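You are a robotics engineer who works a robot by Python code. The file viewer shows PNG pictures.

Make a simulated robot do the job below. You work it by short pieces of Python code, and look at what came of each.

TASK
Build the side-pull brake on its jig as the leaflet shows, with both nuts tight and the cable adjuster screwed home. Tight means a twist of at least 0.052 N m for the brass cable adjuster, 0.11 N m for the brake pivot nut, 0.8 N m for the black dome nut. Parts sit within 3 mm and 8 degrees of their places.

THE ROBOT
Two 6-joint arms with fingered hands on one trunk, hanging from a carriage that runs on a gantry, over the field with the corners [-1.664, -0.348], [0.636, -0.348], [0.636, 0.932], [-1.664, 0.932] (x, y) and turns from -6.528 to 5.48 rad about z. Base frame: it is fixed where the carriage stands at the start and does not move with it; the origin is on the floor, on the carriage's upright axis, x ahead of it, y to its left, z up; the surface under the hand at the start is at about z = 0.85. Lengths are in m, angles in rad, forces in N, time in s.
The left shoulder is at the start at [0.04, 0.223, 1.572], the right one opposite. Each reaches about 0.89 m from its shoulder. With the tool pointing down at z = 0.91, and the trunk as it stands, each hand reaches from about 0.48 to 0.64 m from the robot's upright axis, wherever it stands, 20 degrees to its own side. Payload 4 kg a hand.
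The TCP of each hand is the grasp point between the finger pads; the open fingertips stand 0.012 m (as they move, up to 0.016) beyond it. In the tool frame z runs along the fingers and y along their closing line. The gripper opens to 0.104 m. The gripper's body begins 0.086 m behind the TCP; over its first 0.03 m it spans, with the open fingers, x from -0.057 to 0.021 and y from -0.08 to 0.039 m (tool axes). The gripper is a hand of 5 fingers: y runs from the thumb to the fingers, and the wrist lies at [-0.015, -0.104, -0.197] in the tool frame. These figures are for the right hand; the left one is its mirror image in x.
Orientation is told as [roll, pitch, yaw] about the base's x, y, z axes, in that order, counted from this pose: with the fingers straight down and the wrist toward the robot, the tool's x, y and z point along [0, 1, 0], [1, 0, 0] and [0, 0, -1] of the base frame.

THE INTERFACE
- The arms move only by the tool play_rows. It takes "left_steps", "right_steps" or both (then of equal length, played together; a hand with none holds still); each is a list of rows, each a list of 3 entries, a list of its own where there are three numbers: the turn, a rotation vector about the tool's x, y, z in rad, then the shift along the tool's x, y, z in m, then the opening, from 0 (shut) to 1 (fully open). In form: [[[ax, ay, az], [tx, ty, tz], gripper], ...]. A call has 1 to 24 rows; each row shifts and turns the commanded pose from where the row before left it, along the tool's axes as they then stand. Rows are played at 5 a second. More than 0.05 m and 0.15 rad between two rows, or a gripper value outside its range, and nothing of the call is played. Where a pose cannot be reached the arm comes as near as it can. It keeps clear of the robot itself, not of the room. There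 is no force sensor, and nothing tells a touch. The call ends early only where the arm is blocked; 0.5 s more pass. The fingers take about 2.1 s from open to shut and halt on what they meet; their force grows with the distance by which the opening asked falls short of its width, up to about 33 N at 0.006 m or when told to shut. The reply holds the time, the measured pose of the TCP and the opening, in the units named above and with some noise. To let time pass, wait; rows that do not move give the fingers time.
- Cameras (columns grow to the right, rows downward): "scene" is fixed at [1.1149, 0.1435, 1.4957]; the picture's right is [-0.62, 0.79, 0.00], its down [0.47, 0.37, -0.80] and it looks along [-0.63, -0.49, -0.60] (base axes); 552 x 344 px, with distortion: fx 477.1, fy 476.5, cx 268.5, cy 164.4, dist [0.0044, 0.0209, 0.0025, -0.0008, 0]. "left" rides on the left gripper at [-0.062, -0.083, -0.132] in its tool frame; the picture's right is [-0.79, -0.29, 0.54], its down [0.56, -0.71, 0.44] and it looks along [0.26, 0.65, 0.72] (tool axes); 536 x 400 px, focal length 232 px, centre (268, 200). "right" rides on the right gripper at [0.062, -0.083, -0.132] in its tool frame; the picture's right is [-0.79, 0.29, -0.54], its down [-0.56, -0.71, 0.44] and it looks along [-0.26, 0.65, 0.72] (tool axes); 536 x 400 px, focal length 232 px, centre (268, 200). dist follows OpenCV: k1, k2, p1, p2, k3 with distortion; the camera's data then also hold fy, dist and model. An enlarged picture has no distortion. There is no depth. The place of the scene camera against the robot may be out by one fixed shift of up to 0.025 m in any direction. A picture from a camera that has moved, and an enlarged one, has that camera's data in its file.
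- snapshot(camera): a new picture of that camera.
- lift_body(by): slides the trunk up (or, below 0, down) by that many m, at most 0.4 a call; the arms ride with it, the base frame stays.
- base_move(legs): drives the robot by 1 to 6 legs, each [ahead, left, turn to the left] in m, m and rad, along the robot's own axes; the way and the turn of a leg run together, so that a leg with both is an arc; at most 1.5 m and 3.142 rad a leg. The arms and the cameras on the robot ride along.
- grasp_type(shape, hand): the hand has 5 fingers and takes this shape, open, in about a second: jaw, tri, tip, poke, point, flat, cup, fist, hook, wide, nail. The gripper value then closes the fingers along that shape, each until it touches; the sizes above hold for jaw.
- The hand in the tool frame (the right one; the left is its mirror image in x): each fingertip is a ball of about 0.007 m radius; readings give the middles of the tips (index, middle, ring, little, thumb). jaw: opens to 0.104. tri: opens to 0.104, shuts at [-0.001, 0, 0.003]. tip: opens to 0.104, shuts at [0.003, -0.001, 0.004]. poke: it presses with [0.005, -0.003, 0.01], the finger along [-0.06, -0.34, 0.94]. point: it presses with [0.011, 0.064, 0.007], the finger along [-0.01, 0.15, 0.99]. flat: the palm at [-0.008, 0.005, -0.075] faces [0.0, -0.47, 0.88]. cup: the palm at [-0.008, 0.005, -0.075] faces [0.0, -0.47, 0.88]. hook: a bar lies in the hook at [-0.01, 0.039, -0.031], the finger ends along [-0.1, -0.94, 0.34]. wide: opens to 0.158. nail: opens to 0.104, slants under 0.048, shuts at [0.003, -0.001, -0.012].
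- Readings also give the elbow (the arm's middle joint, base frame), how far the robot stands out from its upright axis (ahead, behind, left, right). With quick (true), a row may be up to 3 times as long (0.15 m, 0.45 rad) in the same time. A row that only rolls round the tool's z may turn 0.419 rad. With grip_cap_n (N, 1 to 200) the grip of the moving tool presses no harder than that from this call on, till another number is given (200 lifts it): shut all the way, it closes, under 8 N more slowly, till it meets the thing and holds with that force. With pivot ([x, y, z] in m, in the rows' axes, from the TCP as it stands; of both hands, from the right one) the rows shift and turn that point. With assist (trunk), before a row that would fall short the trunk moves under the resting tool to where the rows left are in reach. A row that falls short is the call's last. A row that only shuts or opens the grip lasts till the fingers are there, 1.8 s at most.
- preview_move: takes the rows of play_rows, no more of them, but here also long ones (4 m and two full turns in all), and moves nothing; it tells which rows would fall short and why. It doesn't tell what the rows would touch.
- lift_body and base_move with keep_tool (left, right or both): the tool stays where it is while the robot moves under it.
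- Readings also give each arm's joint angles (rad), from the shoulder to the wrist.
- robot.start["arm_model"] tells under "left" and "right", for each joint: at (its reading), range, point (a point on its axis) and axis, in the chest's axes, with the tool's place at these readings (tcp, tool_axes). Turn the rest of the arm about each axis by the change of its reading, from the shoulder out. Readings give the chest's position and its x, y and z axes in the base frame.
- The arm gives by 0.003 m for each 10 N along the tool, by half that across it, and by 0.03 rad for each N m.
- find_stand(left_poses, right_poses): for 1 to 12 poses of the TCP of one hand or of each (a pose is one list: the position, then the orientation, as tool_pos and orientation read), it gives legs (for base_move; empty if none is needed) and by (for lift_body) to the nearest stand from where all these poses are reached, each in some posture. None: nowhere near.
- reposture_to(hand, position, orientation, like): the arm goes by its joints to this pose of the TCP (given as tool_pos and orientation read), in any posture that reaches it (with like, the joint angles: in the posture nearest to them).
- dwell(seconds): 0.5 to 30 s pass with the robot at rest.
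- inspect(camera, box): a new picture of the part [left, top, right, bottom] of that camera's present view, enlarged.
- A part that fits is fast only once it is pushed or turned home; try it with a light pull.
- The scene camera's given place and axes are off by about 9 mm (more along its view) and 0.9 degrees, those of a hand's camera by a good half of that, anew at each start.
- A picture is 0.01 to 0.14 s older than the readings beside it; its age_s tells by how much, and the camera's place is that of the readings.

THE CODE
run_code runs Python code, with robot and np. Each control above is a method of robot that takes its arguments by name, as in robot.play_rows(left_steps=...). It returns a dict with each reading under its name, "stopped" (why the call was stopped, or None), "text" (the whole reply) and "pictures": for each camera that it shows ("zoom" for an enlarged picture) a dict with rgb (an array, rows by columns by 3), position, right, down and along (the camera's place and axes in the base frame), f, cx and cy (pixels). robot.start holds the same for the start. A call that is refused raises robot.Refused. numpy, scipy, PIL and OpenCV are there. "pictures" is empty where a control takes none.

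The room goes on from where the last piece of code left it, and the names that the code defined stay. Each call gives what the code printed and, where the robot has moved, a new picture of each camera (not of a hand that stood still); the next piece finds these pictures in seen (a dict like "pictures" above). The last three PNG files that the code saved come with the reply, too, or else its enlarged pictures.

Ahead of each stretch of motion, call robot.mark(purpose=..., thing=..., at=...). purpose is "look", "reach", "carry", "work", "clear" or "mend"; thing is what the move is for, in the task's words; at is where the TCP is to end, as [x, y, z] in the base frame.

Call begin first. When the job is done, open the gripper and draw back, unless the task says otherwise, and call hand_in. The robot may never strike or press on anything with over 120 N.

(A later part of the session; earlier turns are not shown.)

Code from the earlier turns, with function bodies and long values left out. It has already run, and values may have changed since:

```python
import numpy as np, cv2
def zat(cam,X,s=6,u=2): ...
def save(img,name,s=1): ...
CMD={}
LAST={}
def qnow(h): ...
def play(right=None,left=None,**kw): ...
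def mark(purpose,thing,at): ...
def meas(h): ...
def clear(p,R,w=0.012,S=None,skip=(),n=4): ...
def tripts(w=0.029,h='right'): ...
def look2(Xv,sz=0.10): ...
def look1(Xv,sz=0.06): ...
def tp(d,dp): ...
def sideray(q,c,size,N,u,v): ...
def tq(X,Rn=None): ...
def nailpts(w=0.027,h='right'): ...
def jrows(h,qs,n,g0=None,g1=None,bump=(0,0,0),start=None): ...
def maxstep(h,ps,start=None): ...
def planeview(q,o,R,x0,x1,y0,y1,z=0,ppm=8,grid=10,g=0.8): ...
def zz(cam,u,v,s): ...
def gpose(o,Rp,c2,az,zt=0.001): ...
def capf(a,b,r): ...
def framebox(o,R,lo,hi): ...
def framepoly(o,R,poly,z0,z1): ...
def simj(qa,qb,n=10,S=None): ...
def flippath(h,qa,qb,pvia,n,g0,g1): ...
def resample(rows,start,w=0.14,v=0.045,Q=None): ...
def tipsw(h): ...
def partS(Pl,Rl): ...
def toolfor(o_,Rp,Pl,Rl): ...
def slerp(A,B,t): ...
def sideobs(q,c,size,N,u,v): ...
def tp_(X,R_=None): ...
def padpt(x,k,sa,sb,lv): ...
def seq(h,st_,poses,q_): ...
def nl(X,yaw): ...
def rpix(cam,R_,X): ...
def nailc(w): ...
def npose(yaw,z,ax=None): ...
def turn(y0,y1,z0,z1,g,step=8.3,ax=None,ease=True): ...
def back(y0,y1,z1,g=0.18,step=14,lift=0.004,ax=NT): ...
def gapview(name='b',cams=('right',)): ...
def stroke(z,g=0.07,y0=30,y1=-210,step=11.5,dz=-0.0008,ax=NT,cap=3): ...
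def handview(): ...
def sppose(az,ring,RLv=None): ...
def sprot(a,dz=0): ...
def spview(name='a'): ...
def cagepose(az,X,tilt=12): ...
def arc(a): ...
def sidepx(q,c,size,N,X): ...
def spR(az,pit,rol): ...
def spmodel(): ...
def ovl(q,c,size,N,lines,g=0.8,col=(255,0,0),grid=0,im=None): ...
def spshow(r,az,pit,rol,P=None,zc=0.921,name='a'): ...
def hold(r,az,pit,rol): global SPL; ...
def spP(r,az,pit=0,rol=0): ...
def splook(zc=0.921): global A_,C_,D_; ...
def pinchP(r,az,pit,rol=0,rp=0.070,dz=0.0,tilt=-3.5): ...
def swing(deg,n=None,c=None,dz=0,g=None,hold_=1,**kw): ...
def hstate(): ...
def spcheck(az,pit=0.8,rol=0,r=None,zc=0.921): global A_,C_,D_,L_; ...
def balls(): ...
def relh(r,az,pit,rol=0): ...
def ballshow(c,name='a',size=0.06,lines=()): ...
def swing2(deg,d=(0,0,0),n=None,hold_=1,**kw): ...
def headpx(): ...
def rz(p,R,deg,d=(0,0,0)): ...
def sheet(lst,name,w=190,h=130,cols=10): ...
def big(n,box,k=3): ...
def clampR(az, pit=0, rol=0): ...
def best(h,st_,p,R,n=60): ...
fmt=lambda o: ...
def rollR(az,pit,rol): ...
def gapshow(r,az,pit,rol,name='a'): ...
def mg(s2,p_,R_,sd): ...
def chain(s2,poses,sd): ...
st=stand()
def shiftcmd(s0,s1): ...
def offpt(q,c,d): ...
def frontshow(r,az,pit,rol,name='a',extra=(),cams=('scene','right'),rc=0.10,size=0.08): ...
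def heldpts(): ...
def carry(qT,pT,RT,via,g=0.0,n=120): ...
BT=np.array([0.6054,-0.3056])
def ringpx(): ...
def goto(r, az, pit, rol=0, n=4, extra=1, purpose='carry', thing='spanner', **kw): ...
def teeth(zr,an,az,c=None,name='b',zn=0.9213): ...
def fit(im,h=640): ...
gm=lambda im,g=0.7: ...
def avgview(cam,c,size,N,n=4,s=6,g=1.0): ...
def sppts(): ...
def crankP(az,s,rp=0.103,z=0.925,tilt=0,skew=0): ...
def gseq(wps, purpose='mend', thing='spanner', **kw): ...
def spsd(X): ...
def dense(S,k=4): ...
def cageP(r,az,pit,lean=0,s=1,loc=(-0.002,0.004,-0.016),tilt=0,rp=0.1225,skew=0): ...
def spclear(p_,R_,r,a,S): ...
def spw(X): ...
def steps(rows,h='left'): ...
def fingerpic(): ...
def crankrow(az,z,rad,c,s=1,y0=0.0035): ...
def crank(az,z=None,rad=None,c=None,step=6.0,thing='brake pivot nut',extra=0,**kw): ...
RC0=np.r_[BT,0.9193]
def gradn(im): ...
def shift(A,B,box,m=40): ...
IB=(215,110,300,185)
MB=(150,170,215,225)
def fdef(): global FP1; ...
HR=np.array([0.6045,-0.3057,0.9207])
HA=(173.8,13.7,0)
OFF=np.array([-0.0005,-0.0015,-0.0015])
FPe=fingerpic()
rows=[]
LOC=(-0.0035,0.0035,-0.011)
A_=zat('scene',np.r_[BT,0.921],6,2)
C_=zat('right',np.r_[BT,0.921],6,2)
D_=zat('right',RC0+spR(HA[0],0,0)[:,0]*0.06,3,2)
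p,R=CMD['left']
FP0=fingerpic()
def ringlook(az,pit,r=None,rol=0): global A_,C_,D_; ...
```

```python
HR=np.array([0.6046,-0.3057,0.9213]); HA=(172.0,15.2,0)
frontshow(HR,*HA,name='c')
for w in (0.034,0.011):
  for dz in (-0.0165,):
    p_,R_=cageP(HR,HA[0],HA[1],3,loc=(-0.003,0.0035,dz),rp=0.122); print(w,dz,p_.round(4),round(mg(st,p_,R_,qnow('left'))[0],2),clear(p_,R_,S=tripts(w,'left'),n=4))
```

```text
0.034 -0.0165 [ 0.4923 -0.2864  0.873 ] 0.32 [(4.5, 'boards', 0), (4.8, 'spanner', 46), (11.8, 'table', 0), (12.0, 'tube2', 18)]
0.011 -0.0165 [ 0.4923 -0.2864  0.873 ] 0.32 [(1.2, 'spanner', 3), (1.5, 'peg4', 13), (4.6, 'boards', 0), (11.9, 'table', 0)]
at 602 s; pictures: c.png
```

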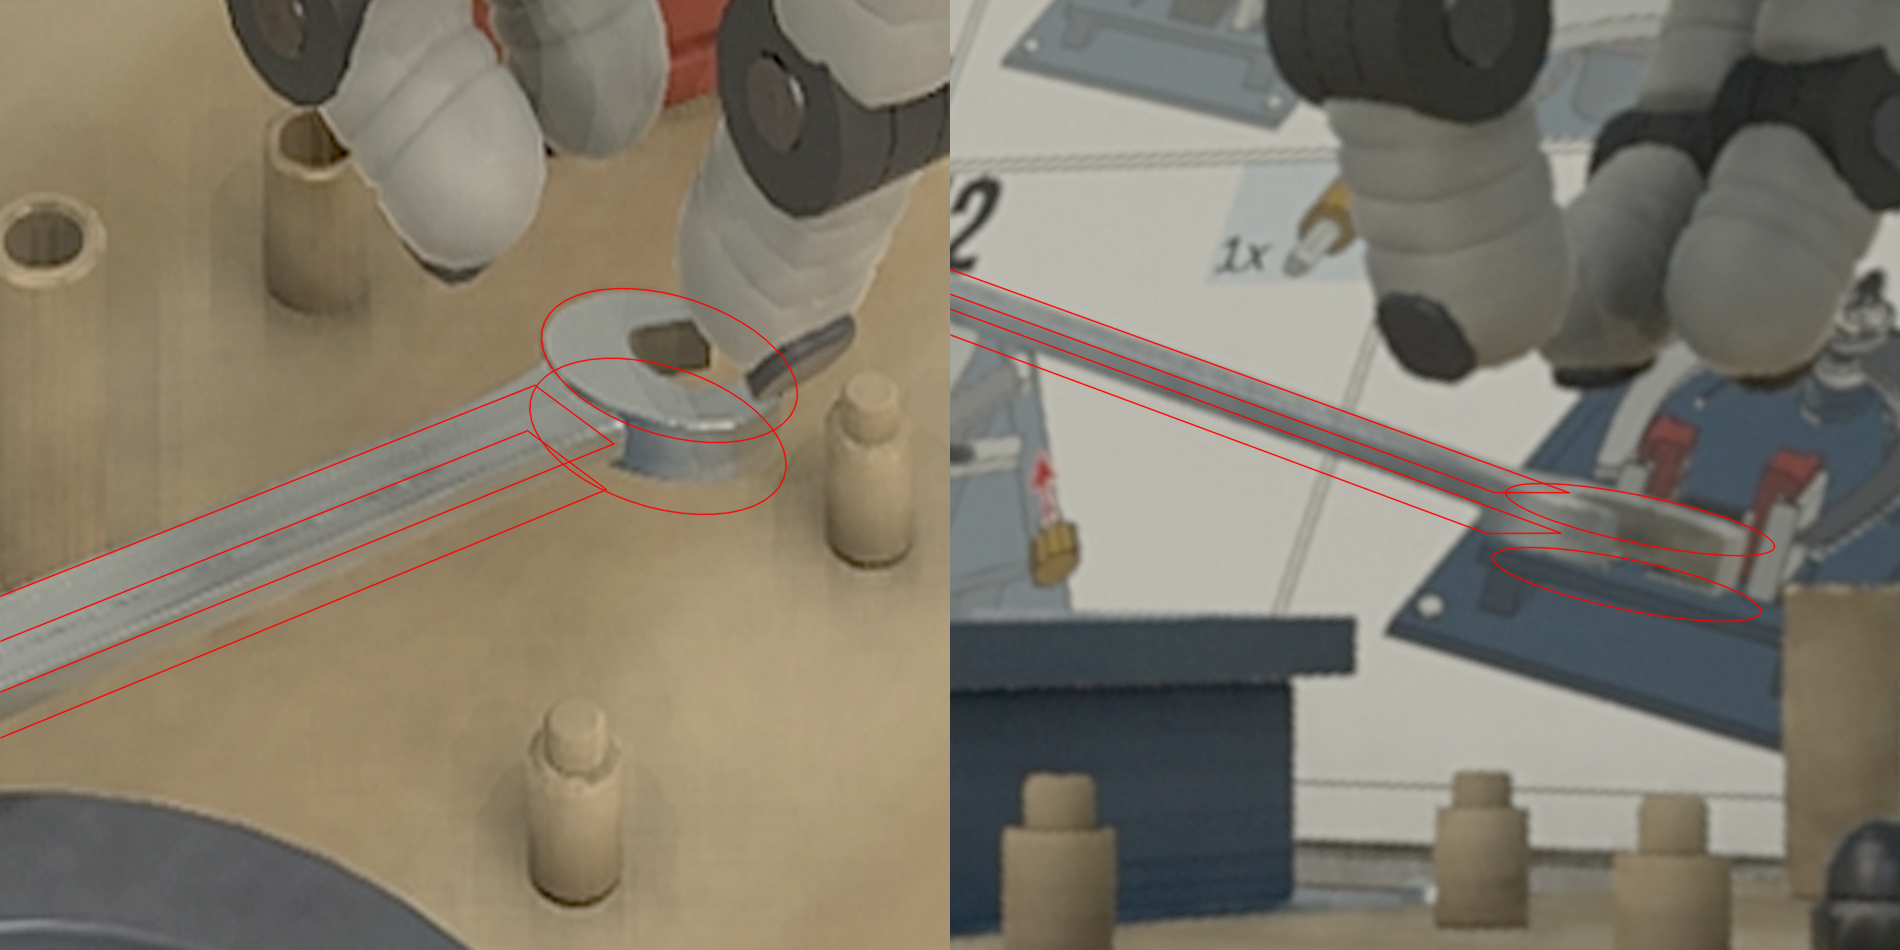

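```python
HA=(172.0,14.7,0)
pG,RG=cageP(HR,HA[0],HA[1],2,loc=(-0.0027,0.004,-0.0158),rp=0.122); pd=pG+OFF
p0,R0_=CMD['left']
rows=[(p0+(pd-p0)*np.array([0.5,0.5,0.0]),slerp(R0_,RG,0.5),0.33),(p0+(pd-p0)*np.array([1,1,0.08]),RG,0.33),(p0+(pd-p0)*np.array([1,1,0.2]),RG,0.33)]+[(p0+(pd-p0)*np.array([1,1,t]),RG,0.33) for t in (0.45,0.7,0.9,1,1)]
print([clear(p_,R_,S=tripts(g*0.104,'left'),n=1)[0][:2] for p_,R_,g in rows])
mark('mend','spanner',pd); play(left=rows,grip_cap_n=2)
frontshow(HR,*HA,name='c',extra=balls(),rc=0.115,size=0.09); relh(HR,*HA); save(gm(fit(fingerpic(),800),0.7),'b')
```

```text
[(13.6, 'spanner'), (9.6, 'spanner'), (6.3, 'spanner'), (3.6, 'spanner'), (5.4, 'spanner'), (7.7, 'spanner'), (3.9, 'spanner'), (3.9, 'spanner')]
left t=603.5 pos [ 0.4909 -0.2847  0.8767] rpy [  1.8  -0.2 -97.9] w 0.0334 err mm [-0.1  2.6  3.6] deg [-0.12  0.26  0.07] q [-0.16  0.16  1.62  0.06 -0.81  0.1 ] zc 1.4733
idx,mid,thumb in spanner frame (mm)
 [[131.9  19.5 -16.1]
 [113.6  19.5 -19.6]
 [124.2 -29.9 -16.4]] 0.0334
at 604 s; pictures: scene, left, c.png, b.png
```

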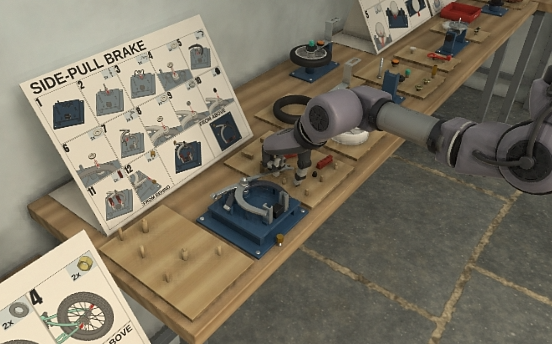

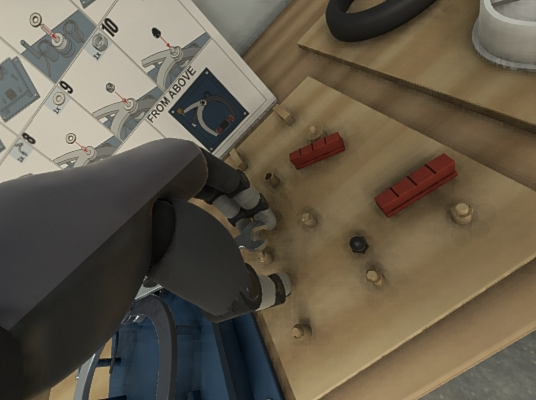

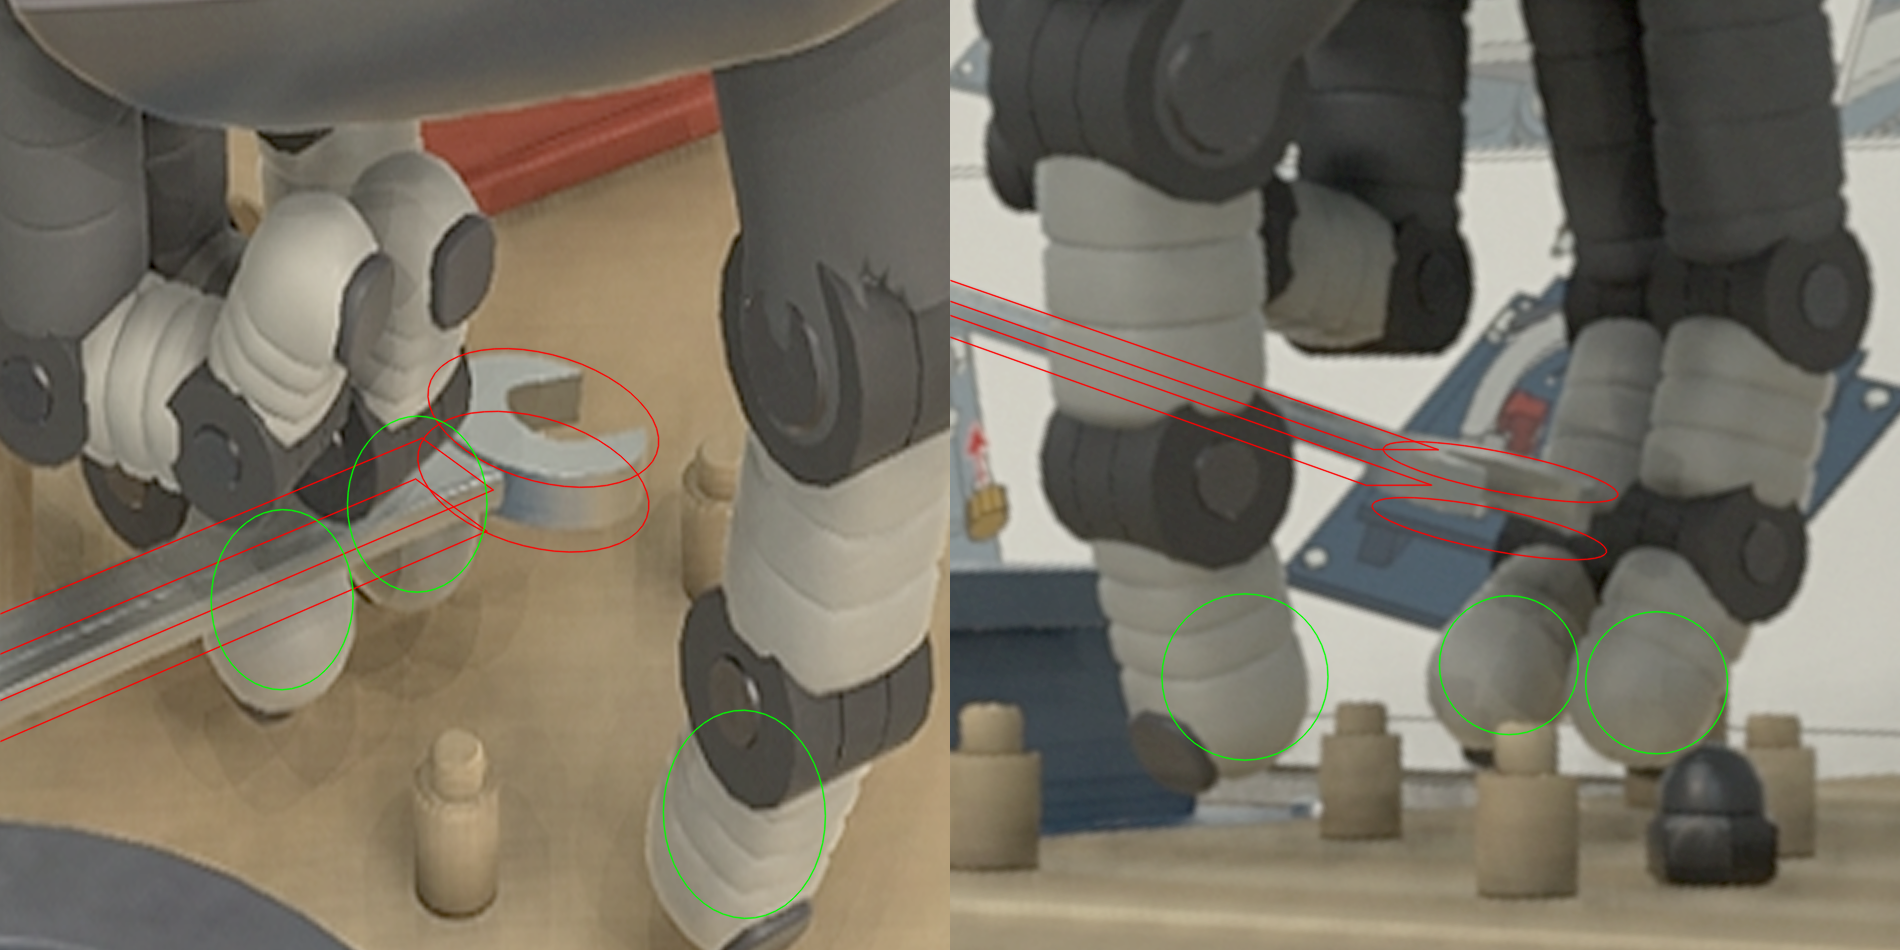

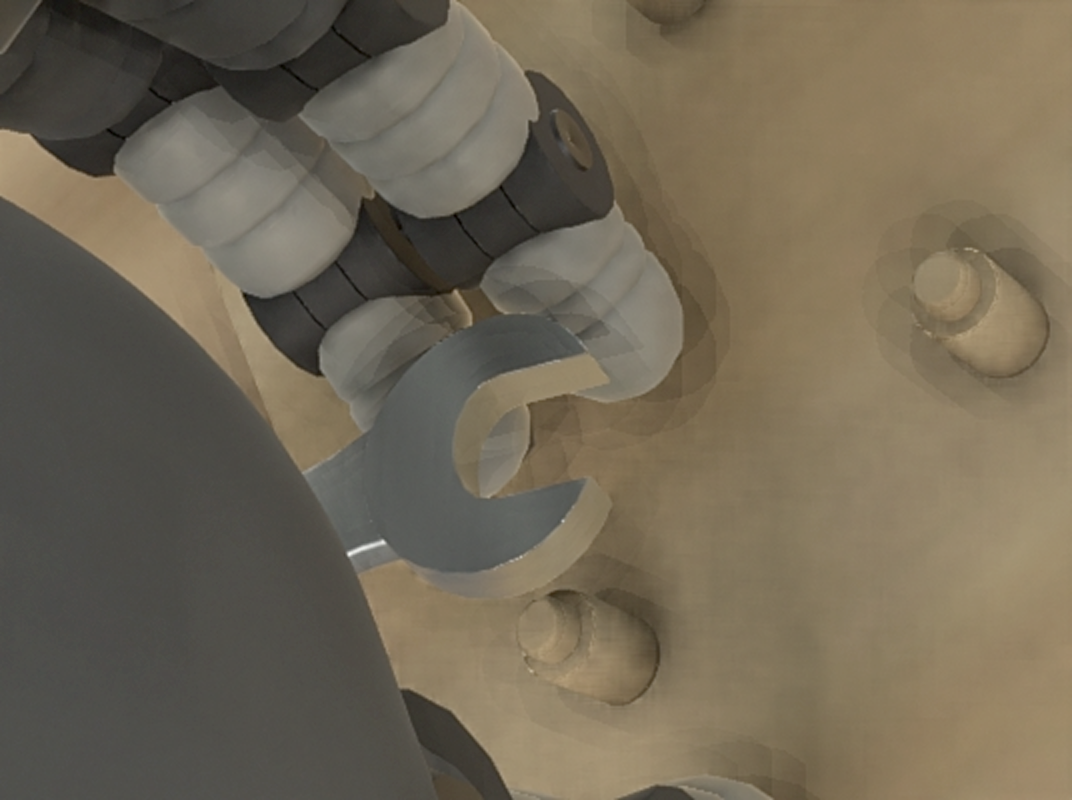

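```python
p,R=CMD['left']; p1=p+[0.0004,-0.0022,0]; mark('mend','spanner',p1); play(left=[(p1,R,0.26),(p1,R,0.10)])
print([LAST['left_fingertips'][i] for i in (0,1,4)]); FPe=fingerpic()
frontshow(HR,*HA,name='c',extra=balls(),rc=0.115,size=0.09); relh(HR,*HA); save(gm(fit(FPe,800),0.7),'b')
```

```text
left t=605.2 pos [ 0.4916 -0.2888  0.8762] rpy [  1.8  -0.2 -97.9] w 0.0109 err mm [0.2 0.7 3. ] deg [-0.17  0.24  0.06] q [-0.15  0.16  1.61  0.07 -0.81  0.1 ] zc 1.4733
[[-0.007, 0.0114, 0.0032], [0.0099, 0.012, 0.0031], [-0.0002, -0.0115, 0.0029]]
idx,mid,thumb in spanner frame (mm)
 [[129.5  10.4 -16.2]
 [113.   11.  -19.8]
 [122.8 -12.5 -17.5]] 0.0109
at 605 s; pictures: scene, left, c.png, b.png
```

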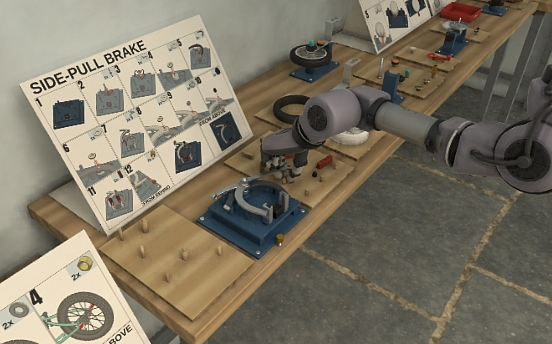

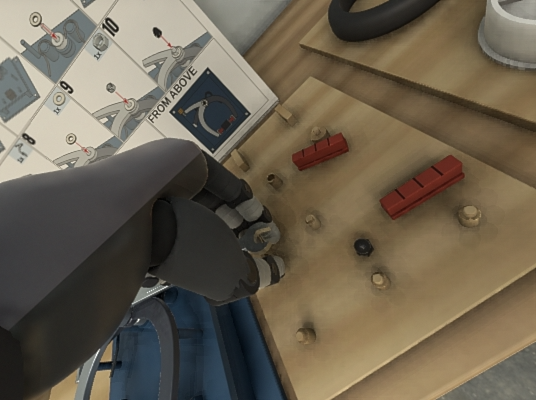

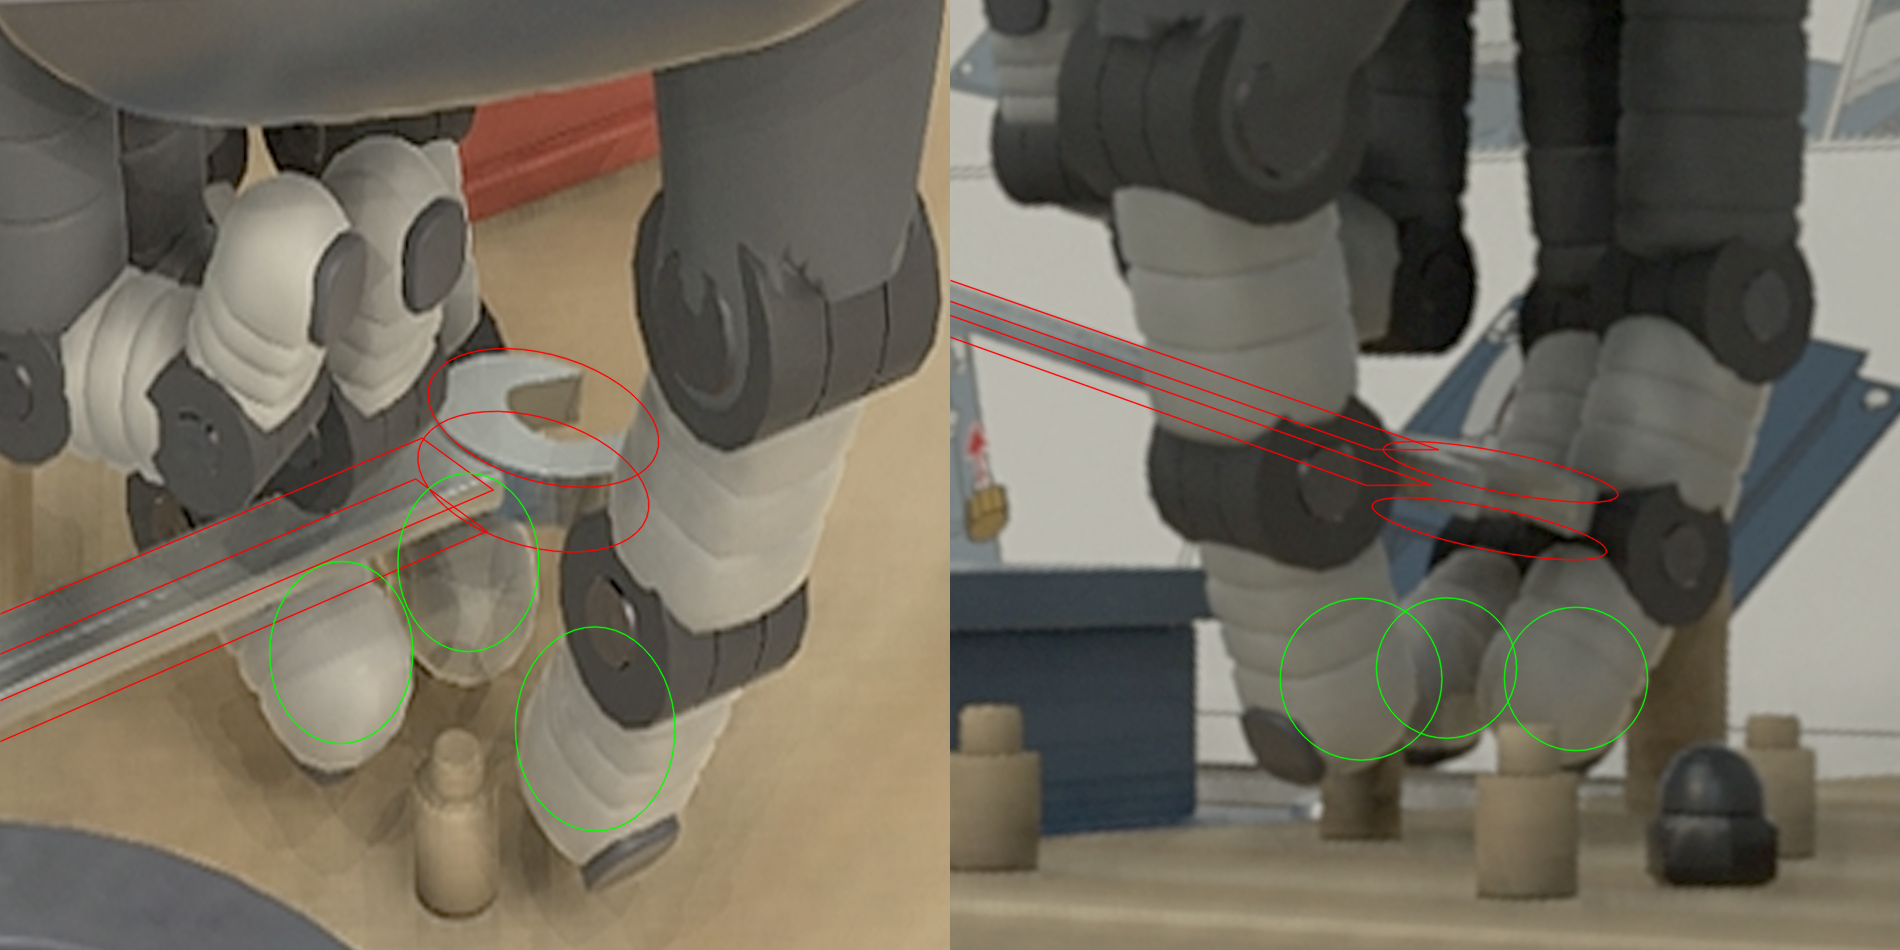

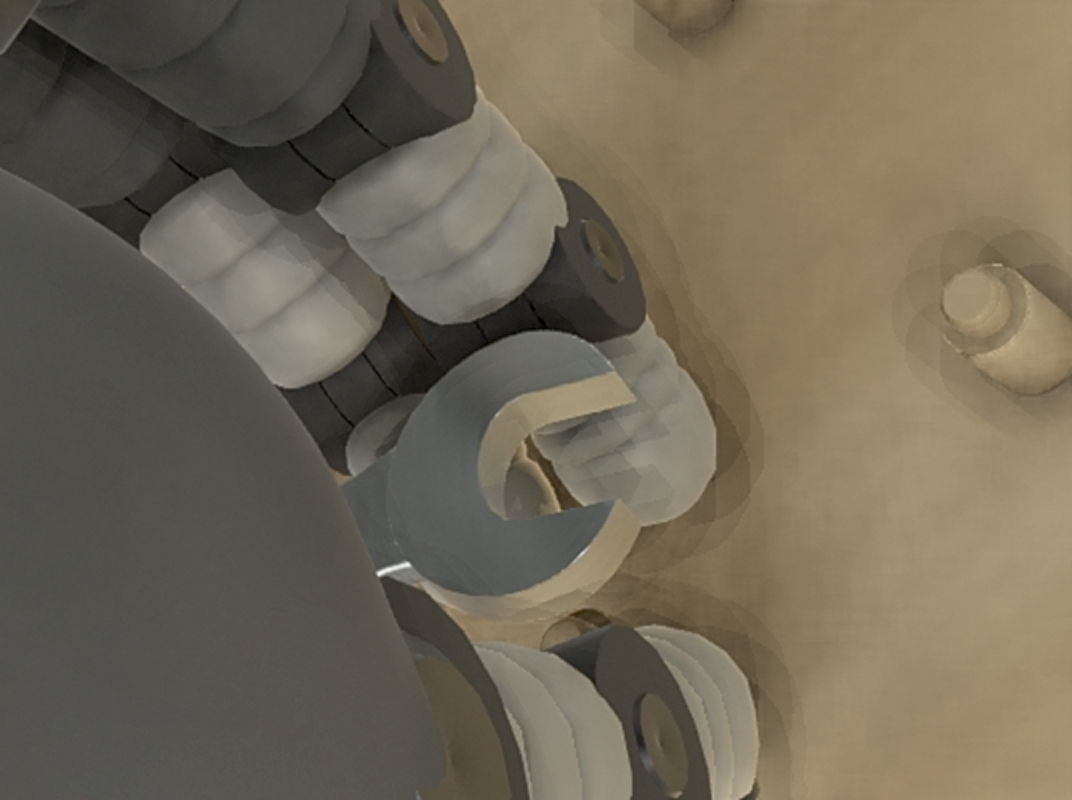

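```python
TB=(300,330,400,398)
p0,R0_=CMD['left']; p1,R1=crankrow(172,0.9175,0.1185,BT+[-0.0002,-0.0025])
rows=[(p0+(p1-p0)*np.array([t,t,t]),slerp(R0_,R1,t),0.10) for t in (0.1,0.22,0.38,0.56,0.74,0.9,1,1)]
print(p0.round(4),p1.round(4))
mark('work','brake pivot nut',p1); play(left=rows,grip_cap_n=12); print([LAST['left_fingertips'][i] for i in (0,1,4)])
CR=dict(az=172.0,z=0.9175,rad=0.1185,c=BT+[-0.0002,-0.0025],s=1)
FP0=fingerpic(); save(gm(np.hstack([fit(FPe,700),fit(FP0,700)]),0.7),'b'); print(shift(FPe,FP0,IB),shift(FPe,FP0,MB),shift(FPe,FP0,(290,320,350,360),m=30))
ringlook(172,-2.0); frontshow(RC0,172,-2.0,0,name='c',extra=balls(),rc=0.115,size=0.09)
```

```text
[ 0.4914 -0.2895  0.8731] [ 0.4883 -0.2881  0.9175]
left t=607.1 pos [ 0.4885 -0.2872  0.9207] rpy [  0.1   0.  -97.9] w 0.0109 err mm [0.2 1.  3.2] deg [ 0.02 -0.11  0.08] q [-0.18  0.2   1.78  0.12 -0.95  0.13] zc 1.4733
[[-0.0074, 0.0133, 0.004], [0.0098, 0.0122, 0.004], [0.0006, -0.0137, 0.0029]]
(0.2, -3.0, 0.53) (0.5, 1.0, 0.77) (2.2, 8.5, 0.97)
at 607 s; pictures: scene, left, b.png, a.png, c.png
```

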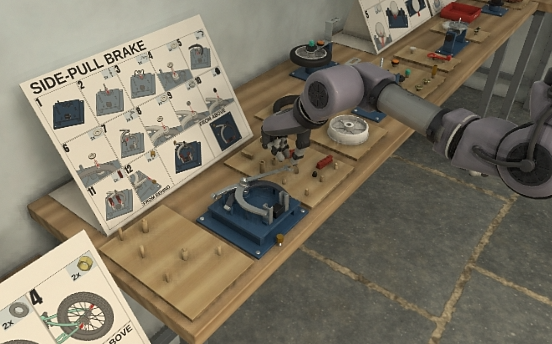

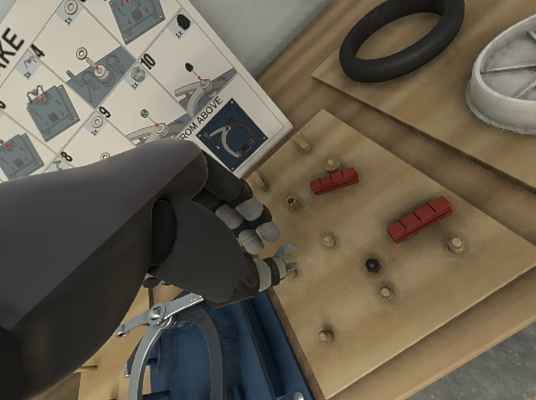

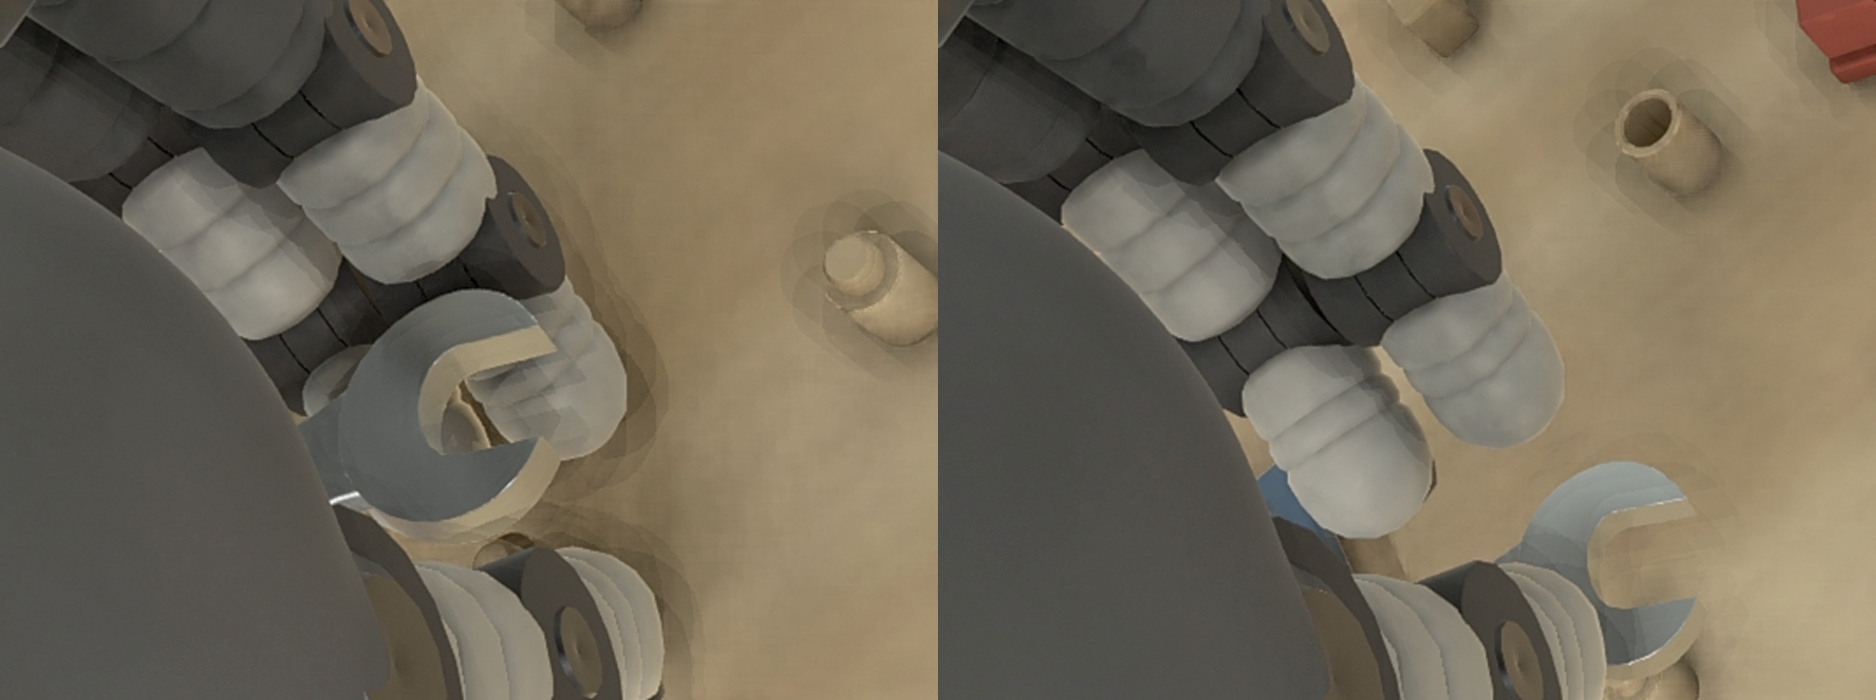

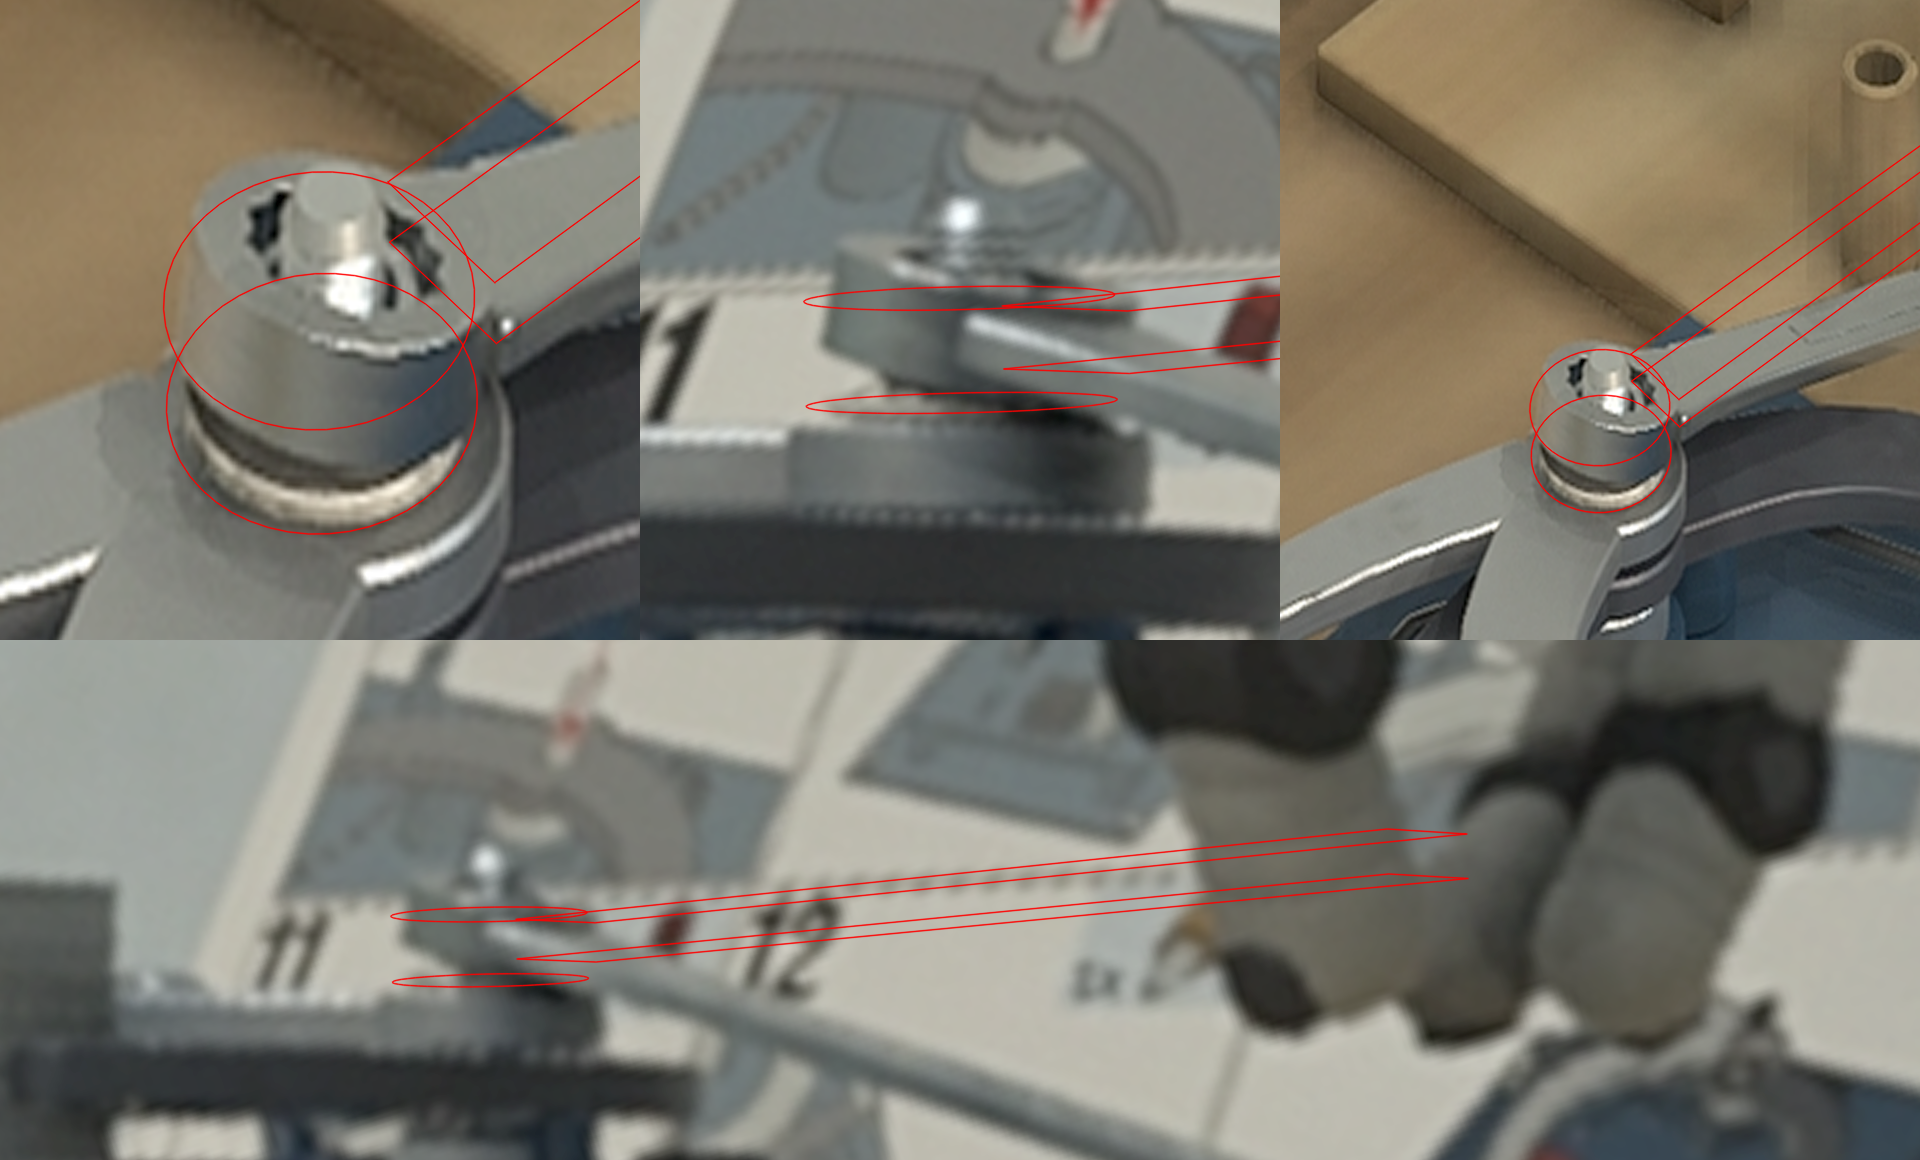

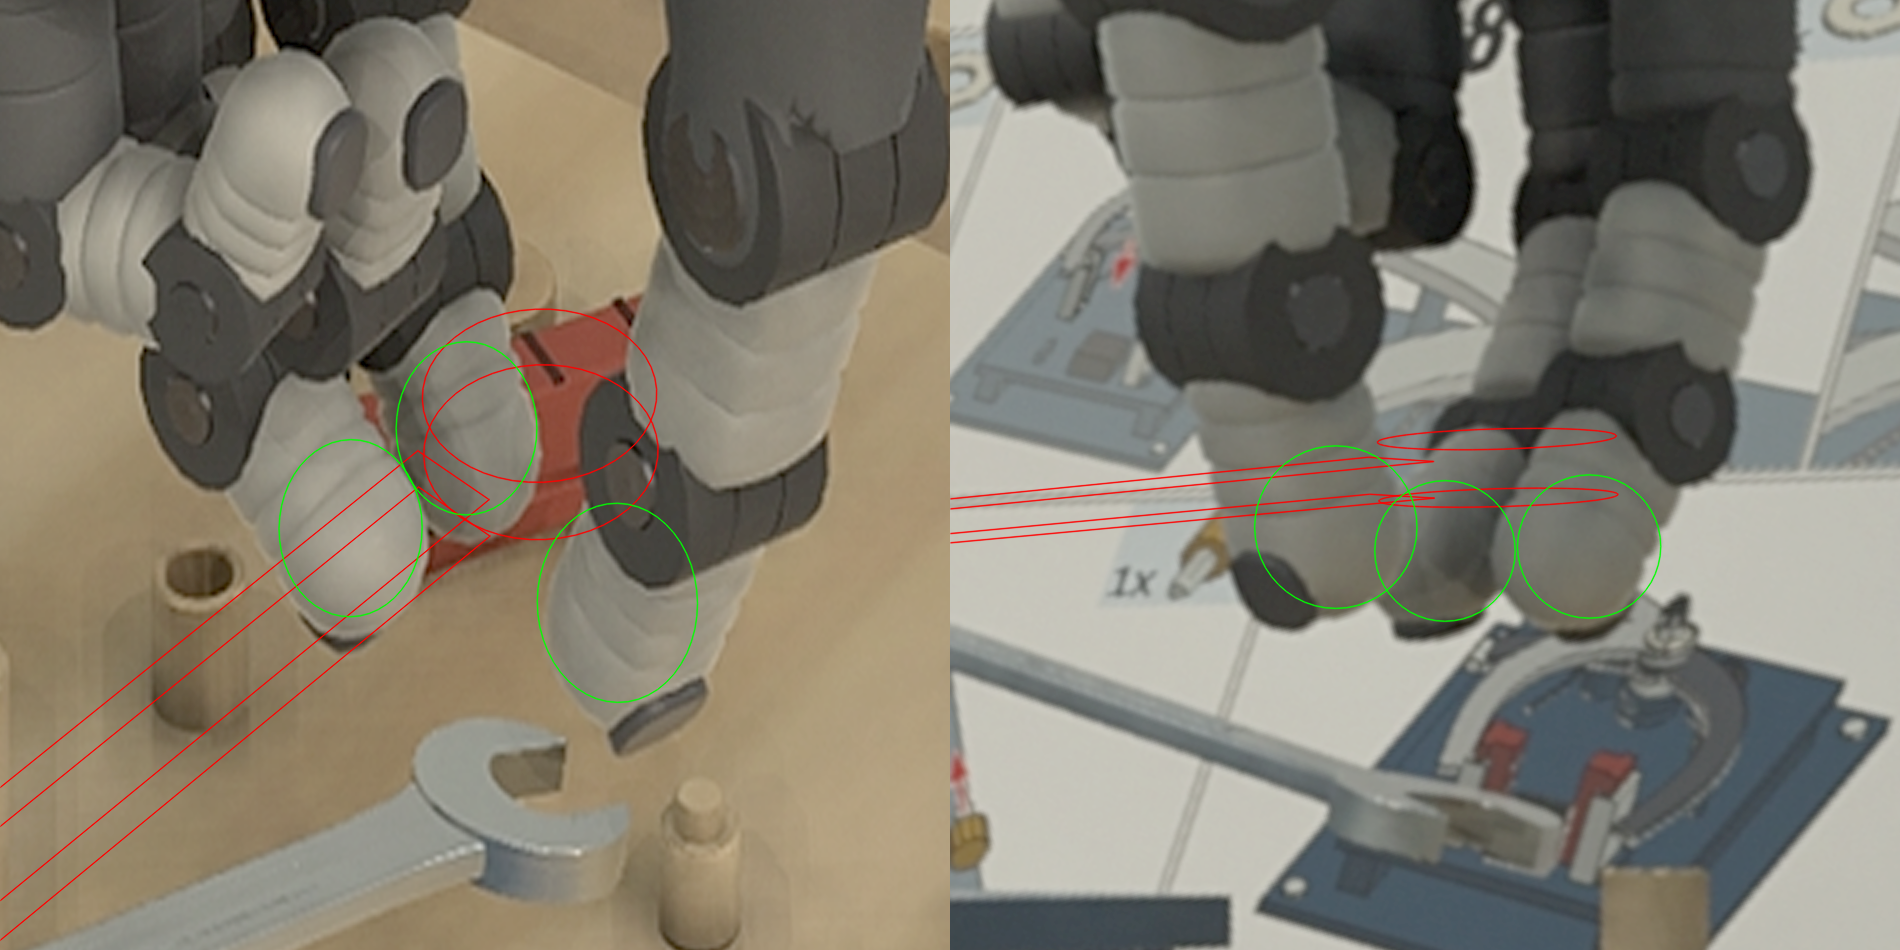

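```python
HR=np.array([0.6046,-0.3055,0.9211]); HA=(171.7,14.6,0)
frontshow(HR,*HA,name='c',rc=0.085)
for w in (0.030,0.0):
  for rp in (0.084,0.087):
    p_,R_=cageP(HR,HA[0],HA[1],9,loc=(0,0.0048,-0.0195),rp=rp); print(w,rp,p_.round(4),round(mg(st,p_,R_,qnow('left'))[0],2),clear(p_,R_,S=tripts(w,'left'),n=4))
for az in (170,160,150,145,140,135,130,125):
    print(az,[clear(*cageP(RC0,az,-6,0,loc=(0,0.0048,-0.014),rp=rp),S=tripts(0,'left'),skip=('spanner',),n=1)[0] for rp in (0.087,0.099)])
```

```text
0.03 0.084 [ 0.5279 -0.2895  0.8807] 0.36 [(6.0, 'spanner', 46), (8.1, 'plate', 13), (11.4, 'boards', 0), (12.6, 'rails', 13)]
0.03 0.087 [ 0.525  -0.289   0.8799] 0.36 [(6.0, 'spanner', 46), (10.7, 'boards', 0), (10.9, 'plate', 13), (15.0, 'base', 26)]
0.0 0.084 [ 0.5279 -0.2895  0.8807] 0.36 [(3.4, 'spanner', 3), (5.9, 'plate', 13), (10.4, 'rails', 13), (11.7, 'boards', 0)]
0.0 0.087 [ 0.525  -0.289   0.8799] 0.36 [(3.4, 'spanner', 3), (8.8, 'plate', 13), (9.4, 'peg4', 0), (10.9, 'boards', 0)]
170 [(27.1, 'darkarm', 13), (32.8, 'peg4', 0)]
160 [(19.8, 'darkarm', 13), (30.3, 'darkarm', 13)]
150 [(12.7, 'darkarm', 13), (22.1, 'darkarm', 13)]
145 [(8.4, 'darkarm', 13), (18.0, 'darkarm', 13)]
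140 [(4.2, 'darkarm', 13), (14.4, 'darkarm', 13)]
135 [(-0.1, 'darkarm', 26), (10.3, 'darkarm', 13)]
130 [(-4.1, 'darkarm', 26), (5.1, 'darkarm', 26)]
125 [(-5.1, 'darkarm', 13), (0.2, 'darkarm', 26)]
at 607 s; pictures: c.png
```

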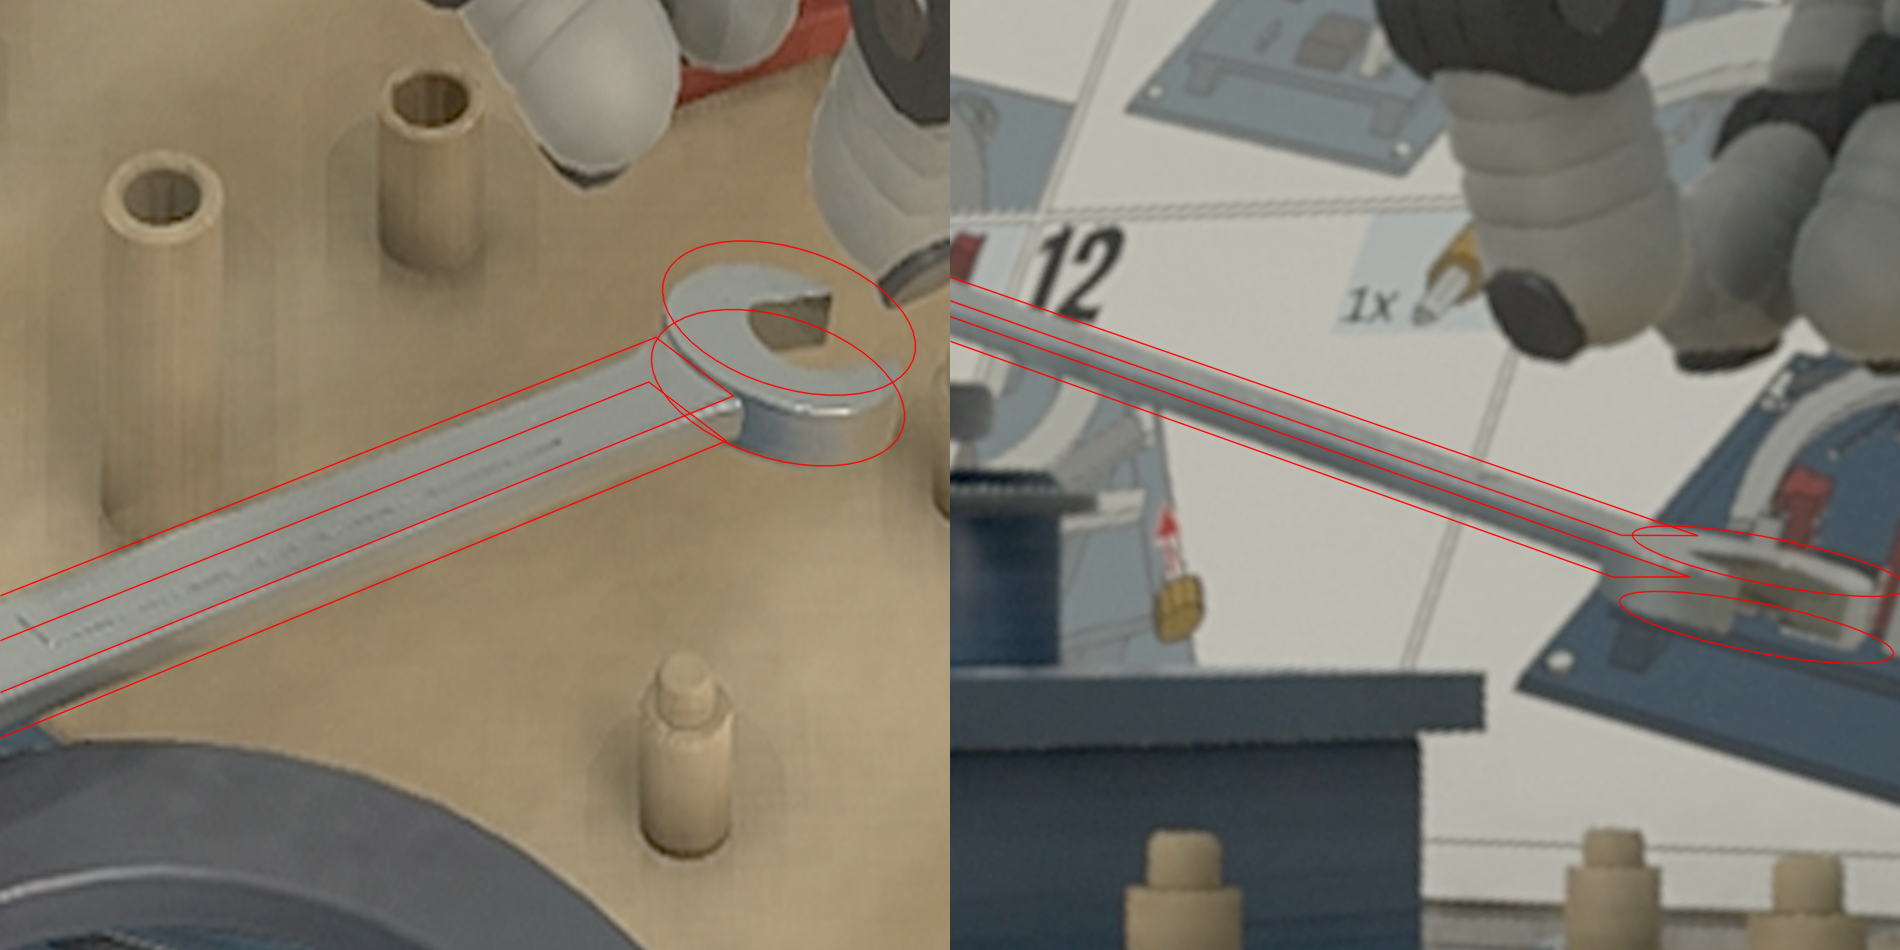

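```python
HA=(171.4,14.6,0)
pG,RG=cageP(HR,HA[0],HA[1],9,loc=(0,0.0048,-0.0195),rp=0.089); pd=pG+[-0.0005,-0.0025,-0.002]
p0,R0_=CMD['left']
rows=[(p0+(pd-p0)*np.array([a,a,b]),slerp(R0_,RG,a),0.27) for a,b in ((0.3,-0.02),(0.7,0.02),(0.95,0.15),(1,0.4),(1,0.65),(1,0.88),(1,1),(1,1))]
print([clear(p_,R_,S=tripts(g*0.104,'left'),n=1)[0][:2] for p_,R_,g in rows])
mark('mend','spanner',pd); play(left=rows,grip_cap_n=8)
frontshow(HR,*HA,name='c',extra=balls(),rc=0.09,size=0.09); relh(HR,*HA); save(gm(fit(fingerpic(),800),0.7),'b')
```

```text
[(15.6, 'spanner'), (12.1, 'spanner'), (8.1, 'spanner'), (7.0, 'spanner'), (9.8, 'spanner'), (8.9, 'spanner'), (4.3, 'spanner'), (4.3, 'spanner')]
left t=608.9 pos [ 0.5229 -0.2912  0.8804] rpy [  8.8   0.1 -98.4] w 0.027 err mm [ 0.2 -0.3  3. ] deg [0.11 0.22 0.21] q [-0.16  0.18  1.6  -0.04 -0.81  0.11] zc 1.4733
idx,mid,thumb in spanner frame (mm)
 [[ 98.   19.3 -22.1]
 [ 80.7  20.  -23.4]
 [ 91.3 -23.8 -21.1]] 0.027
at 609 s; pictures: scene, left, c.png, b.png
```

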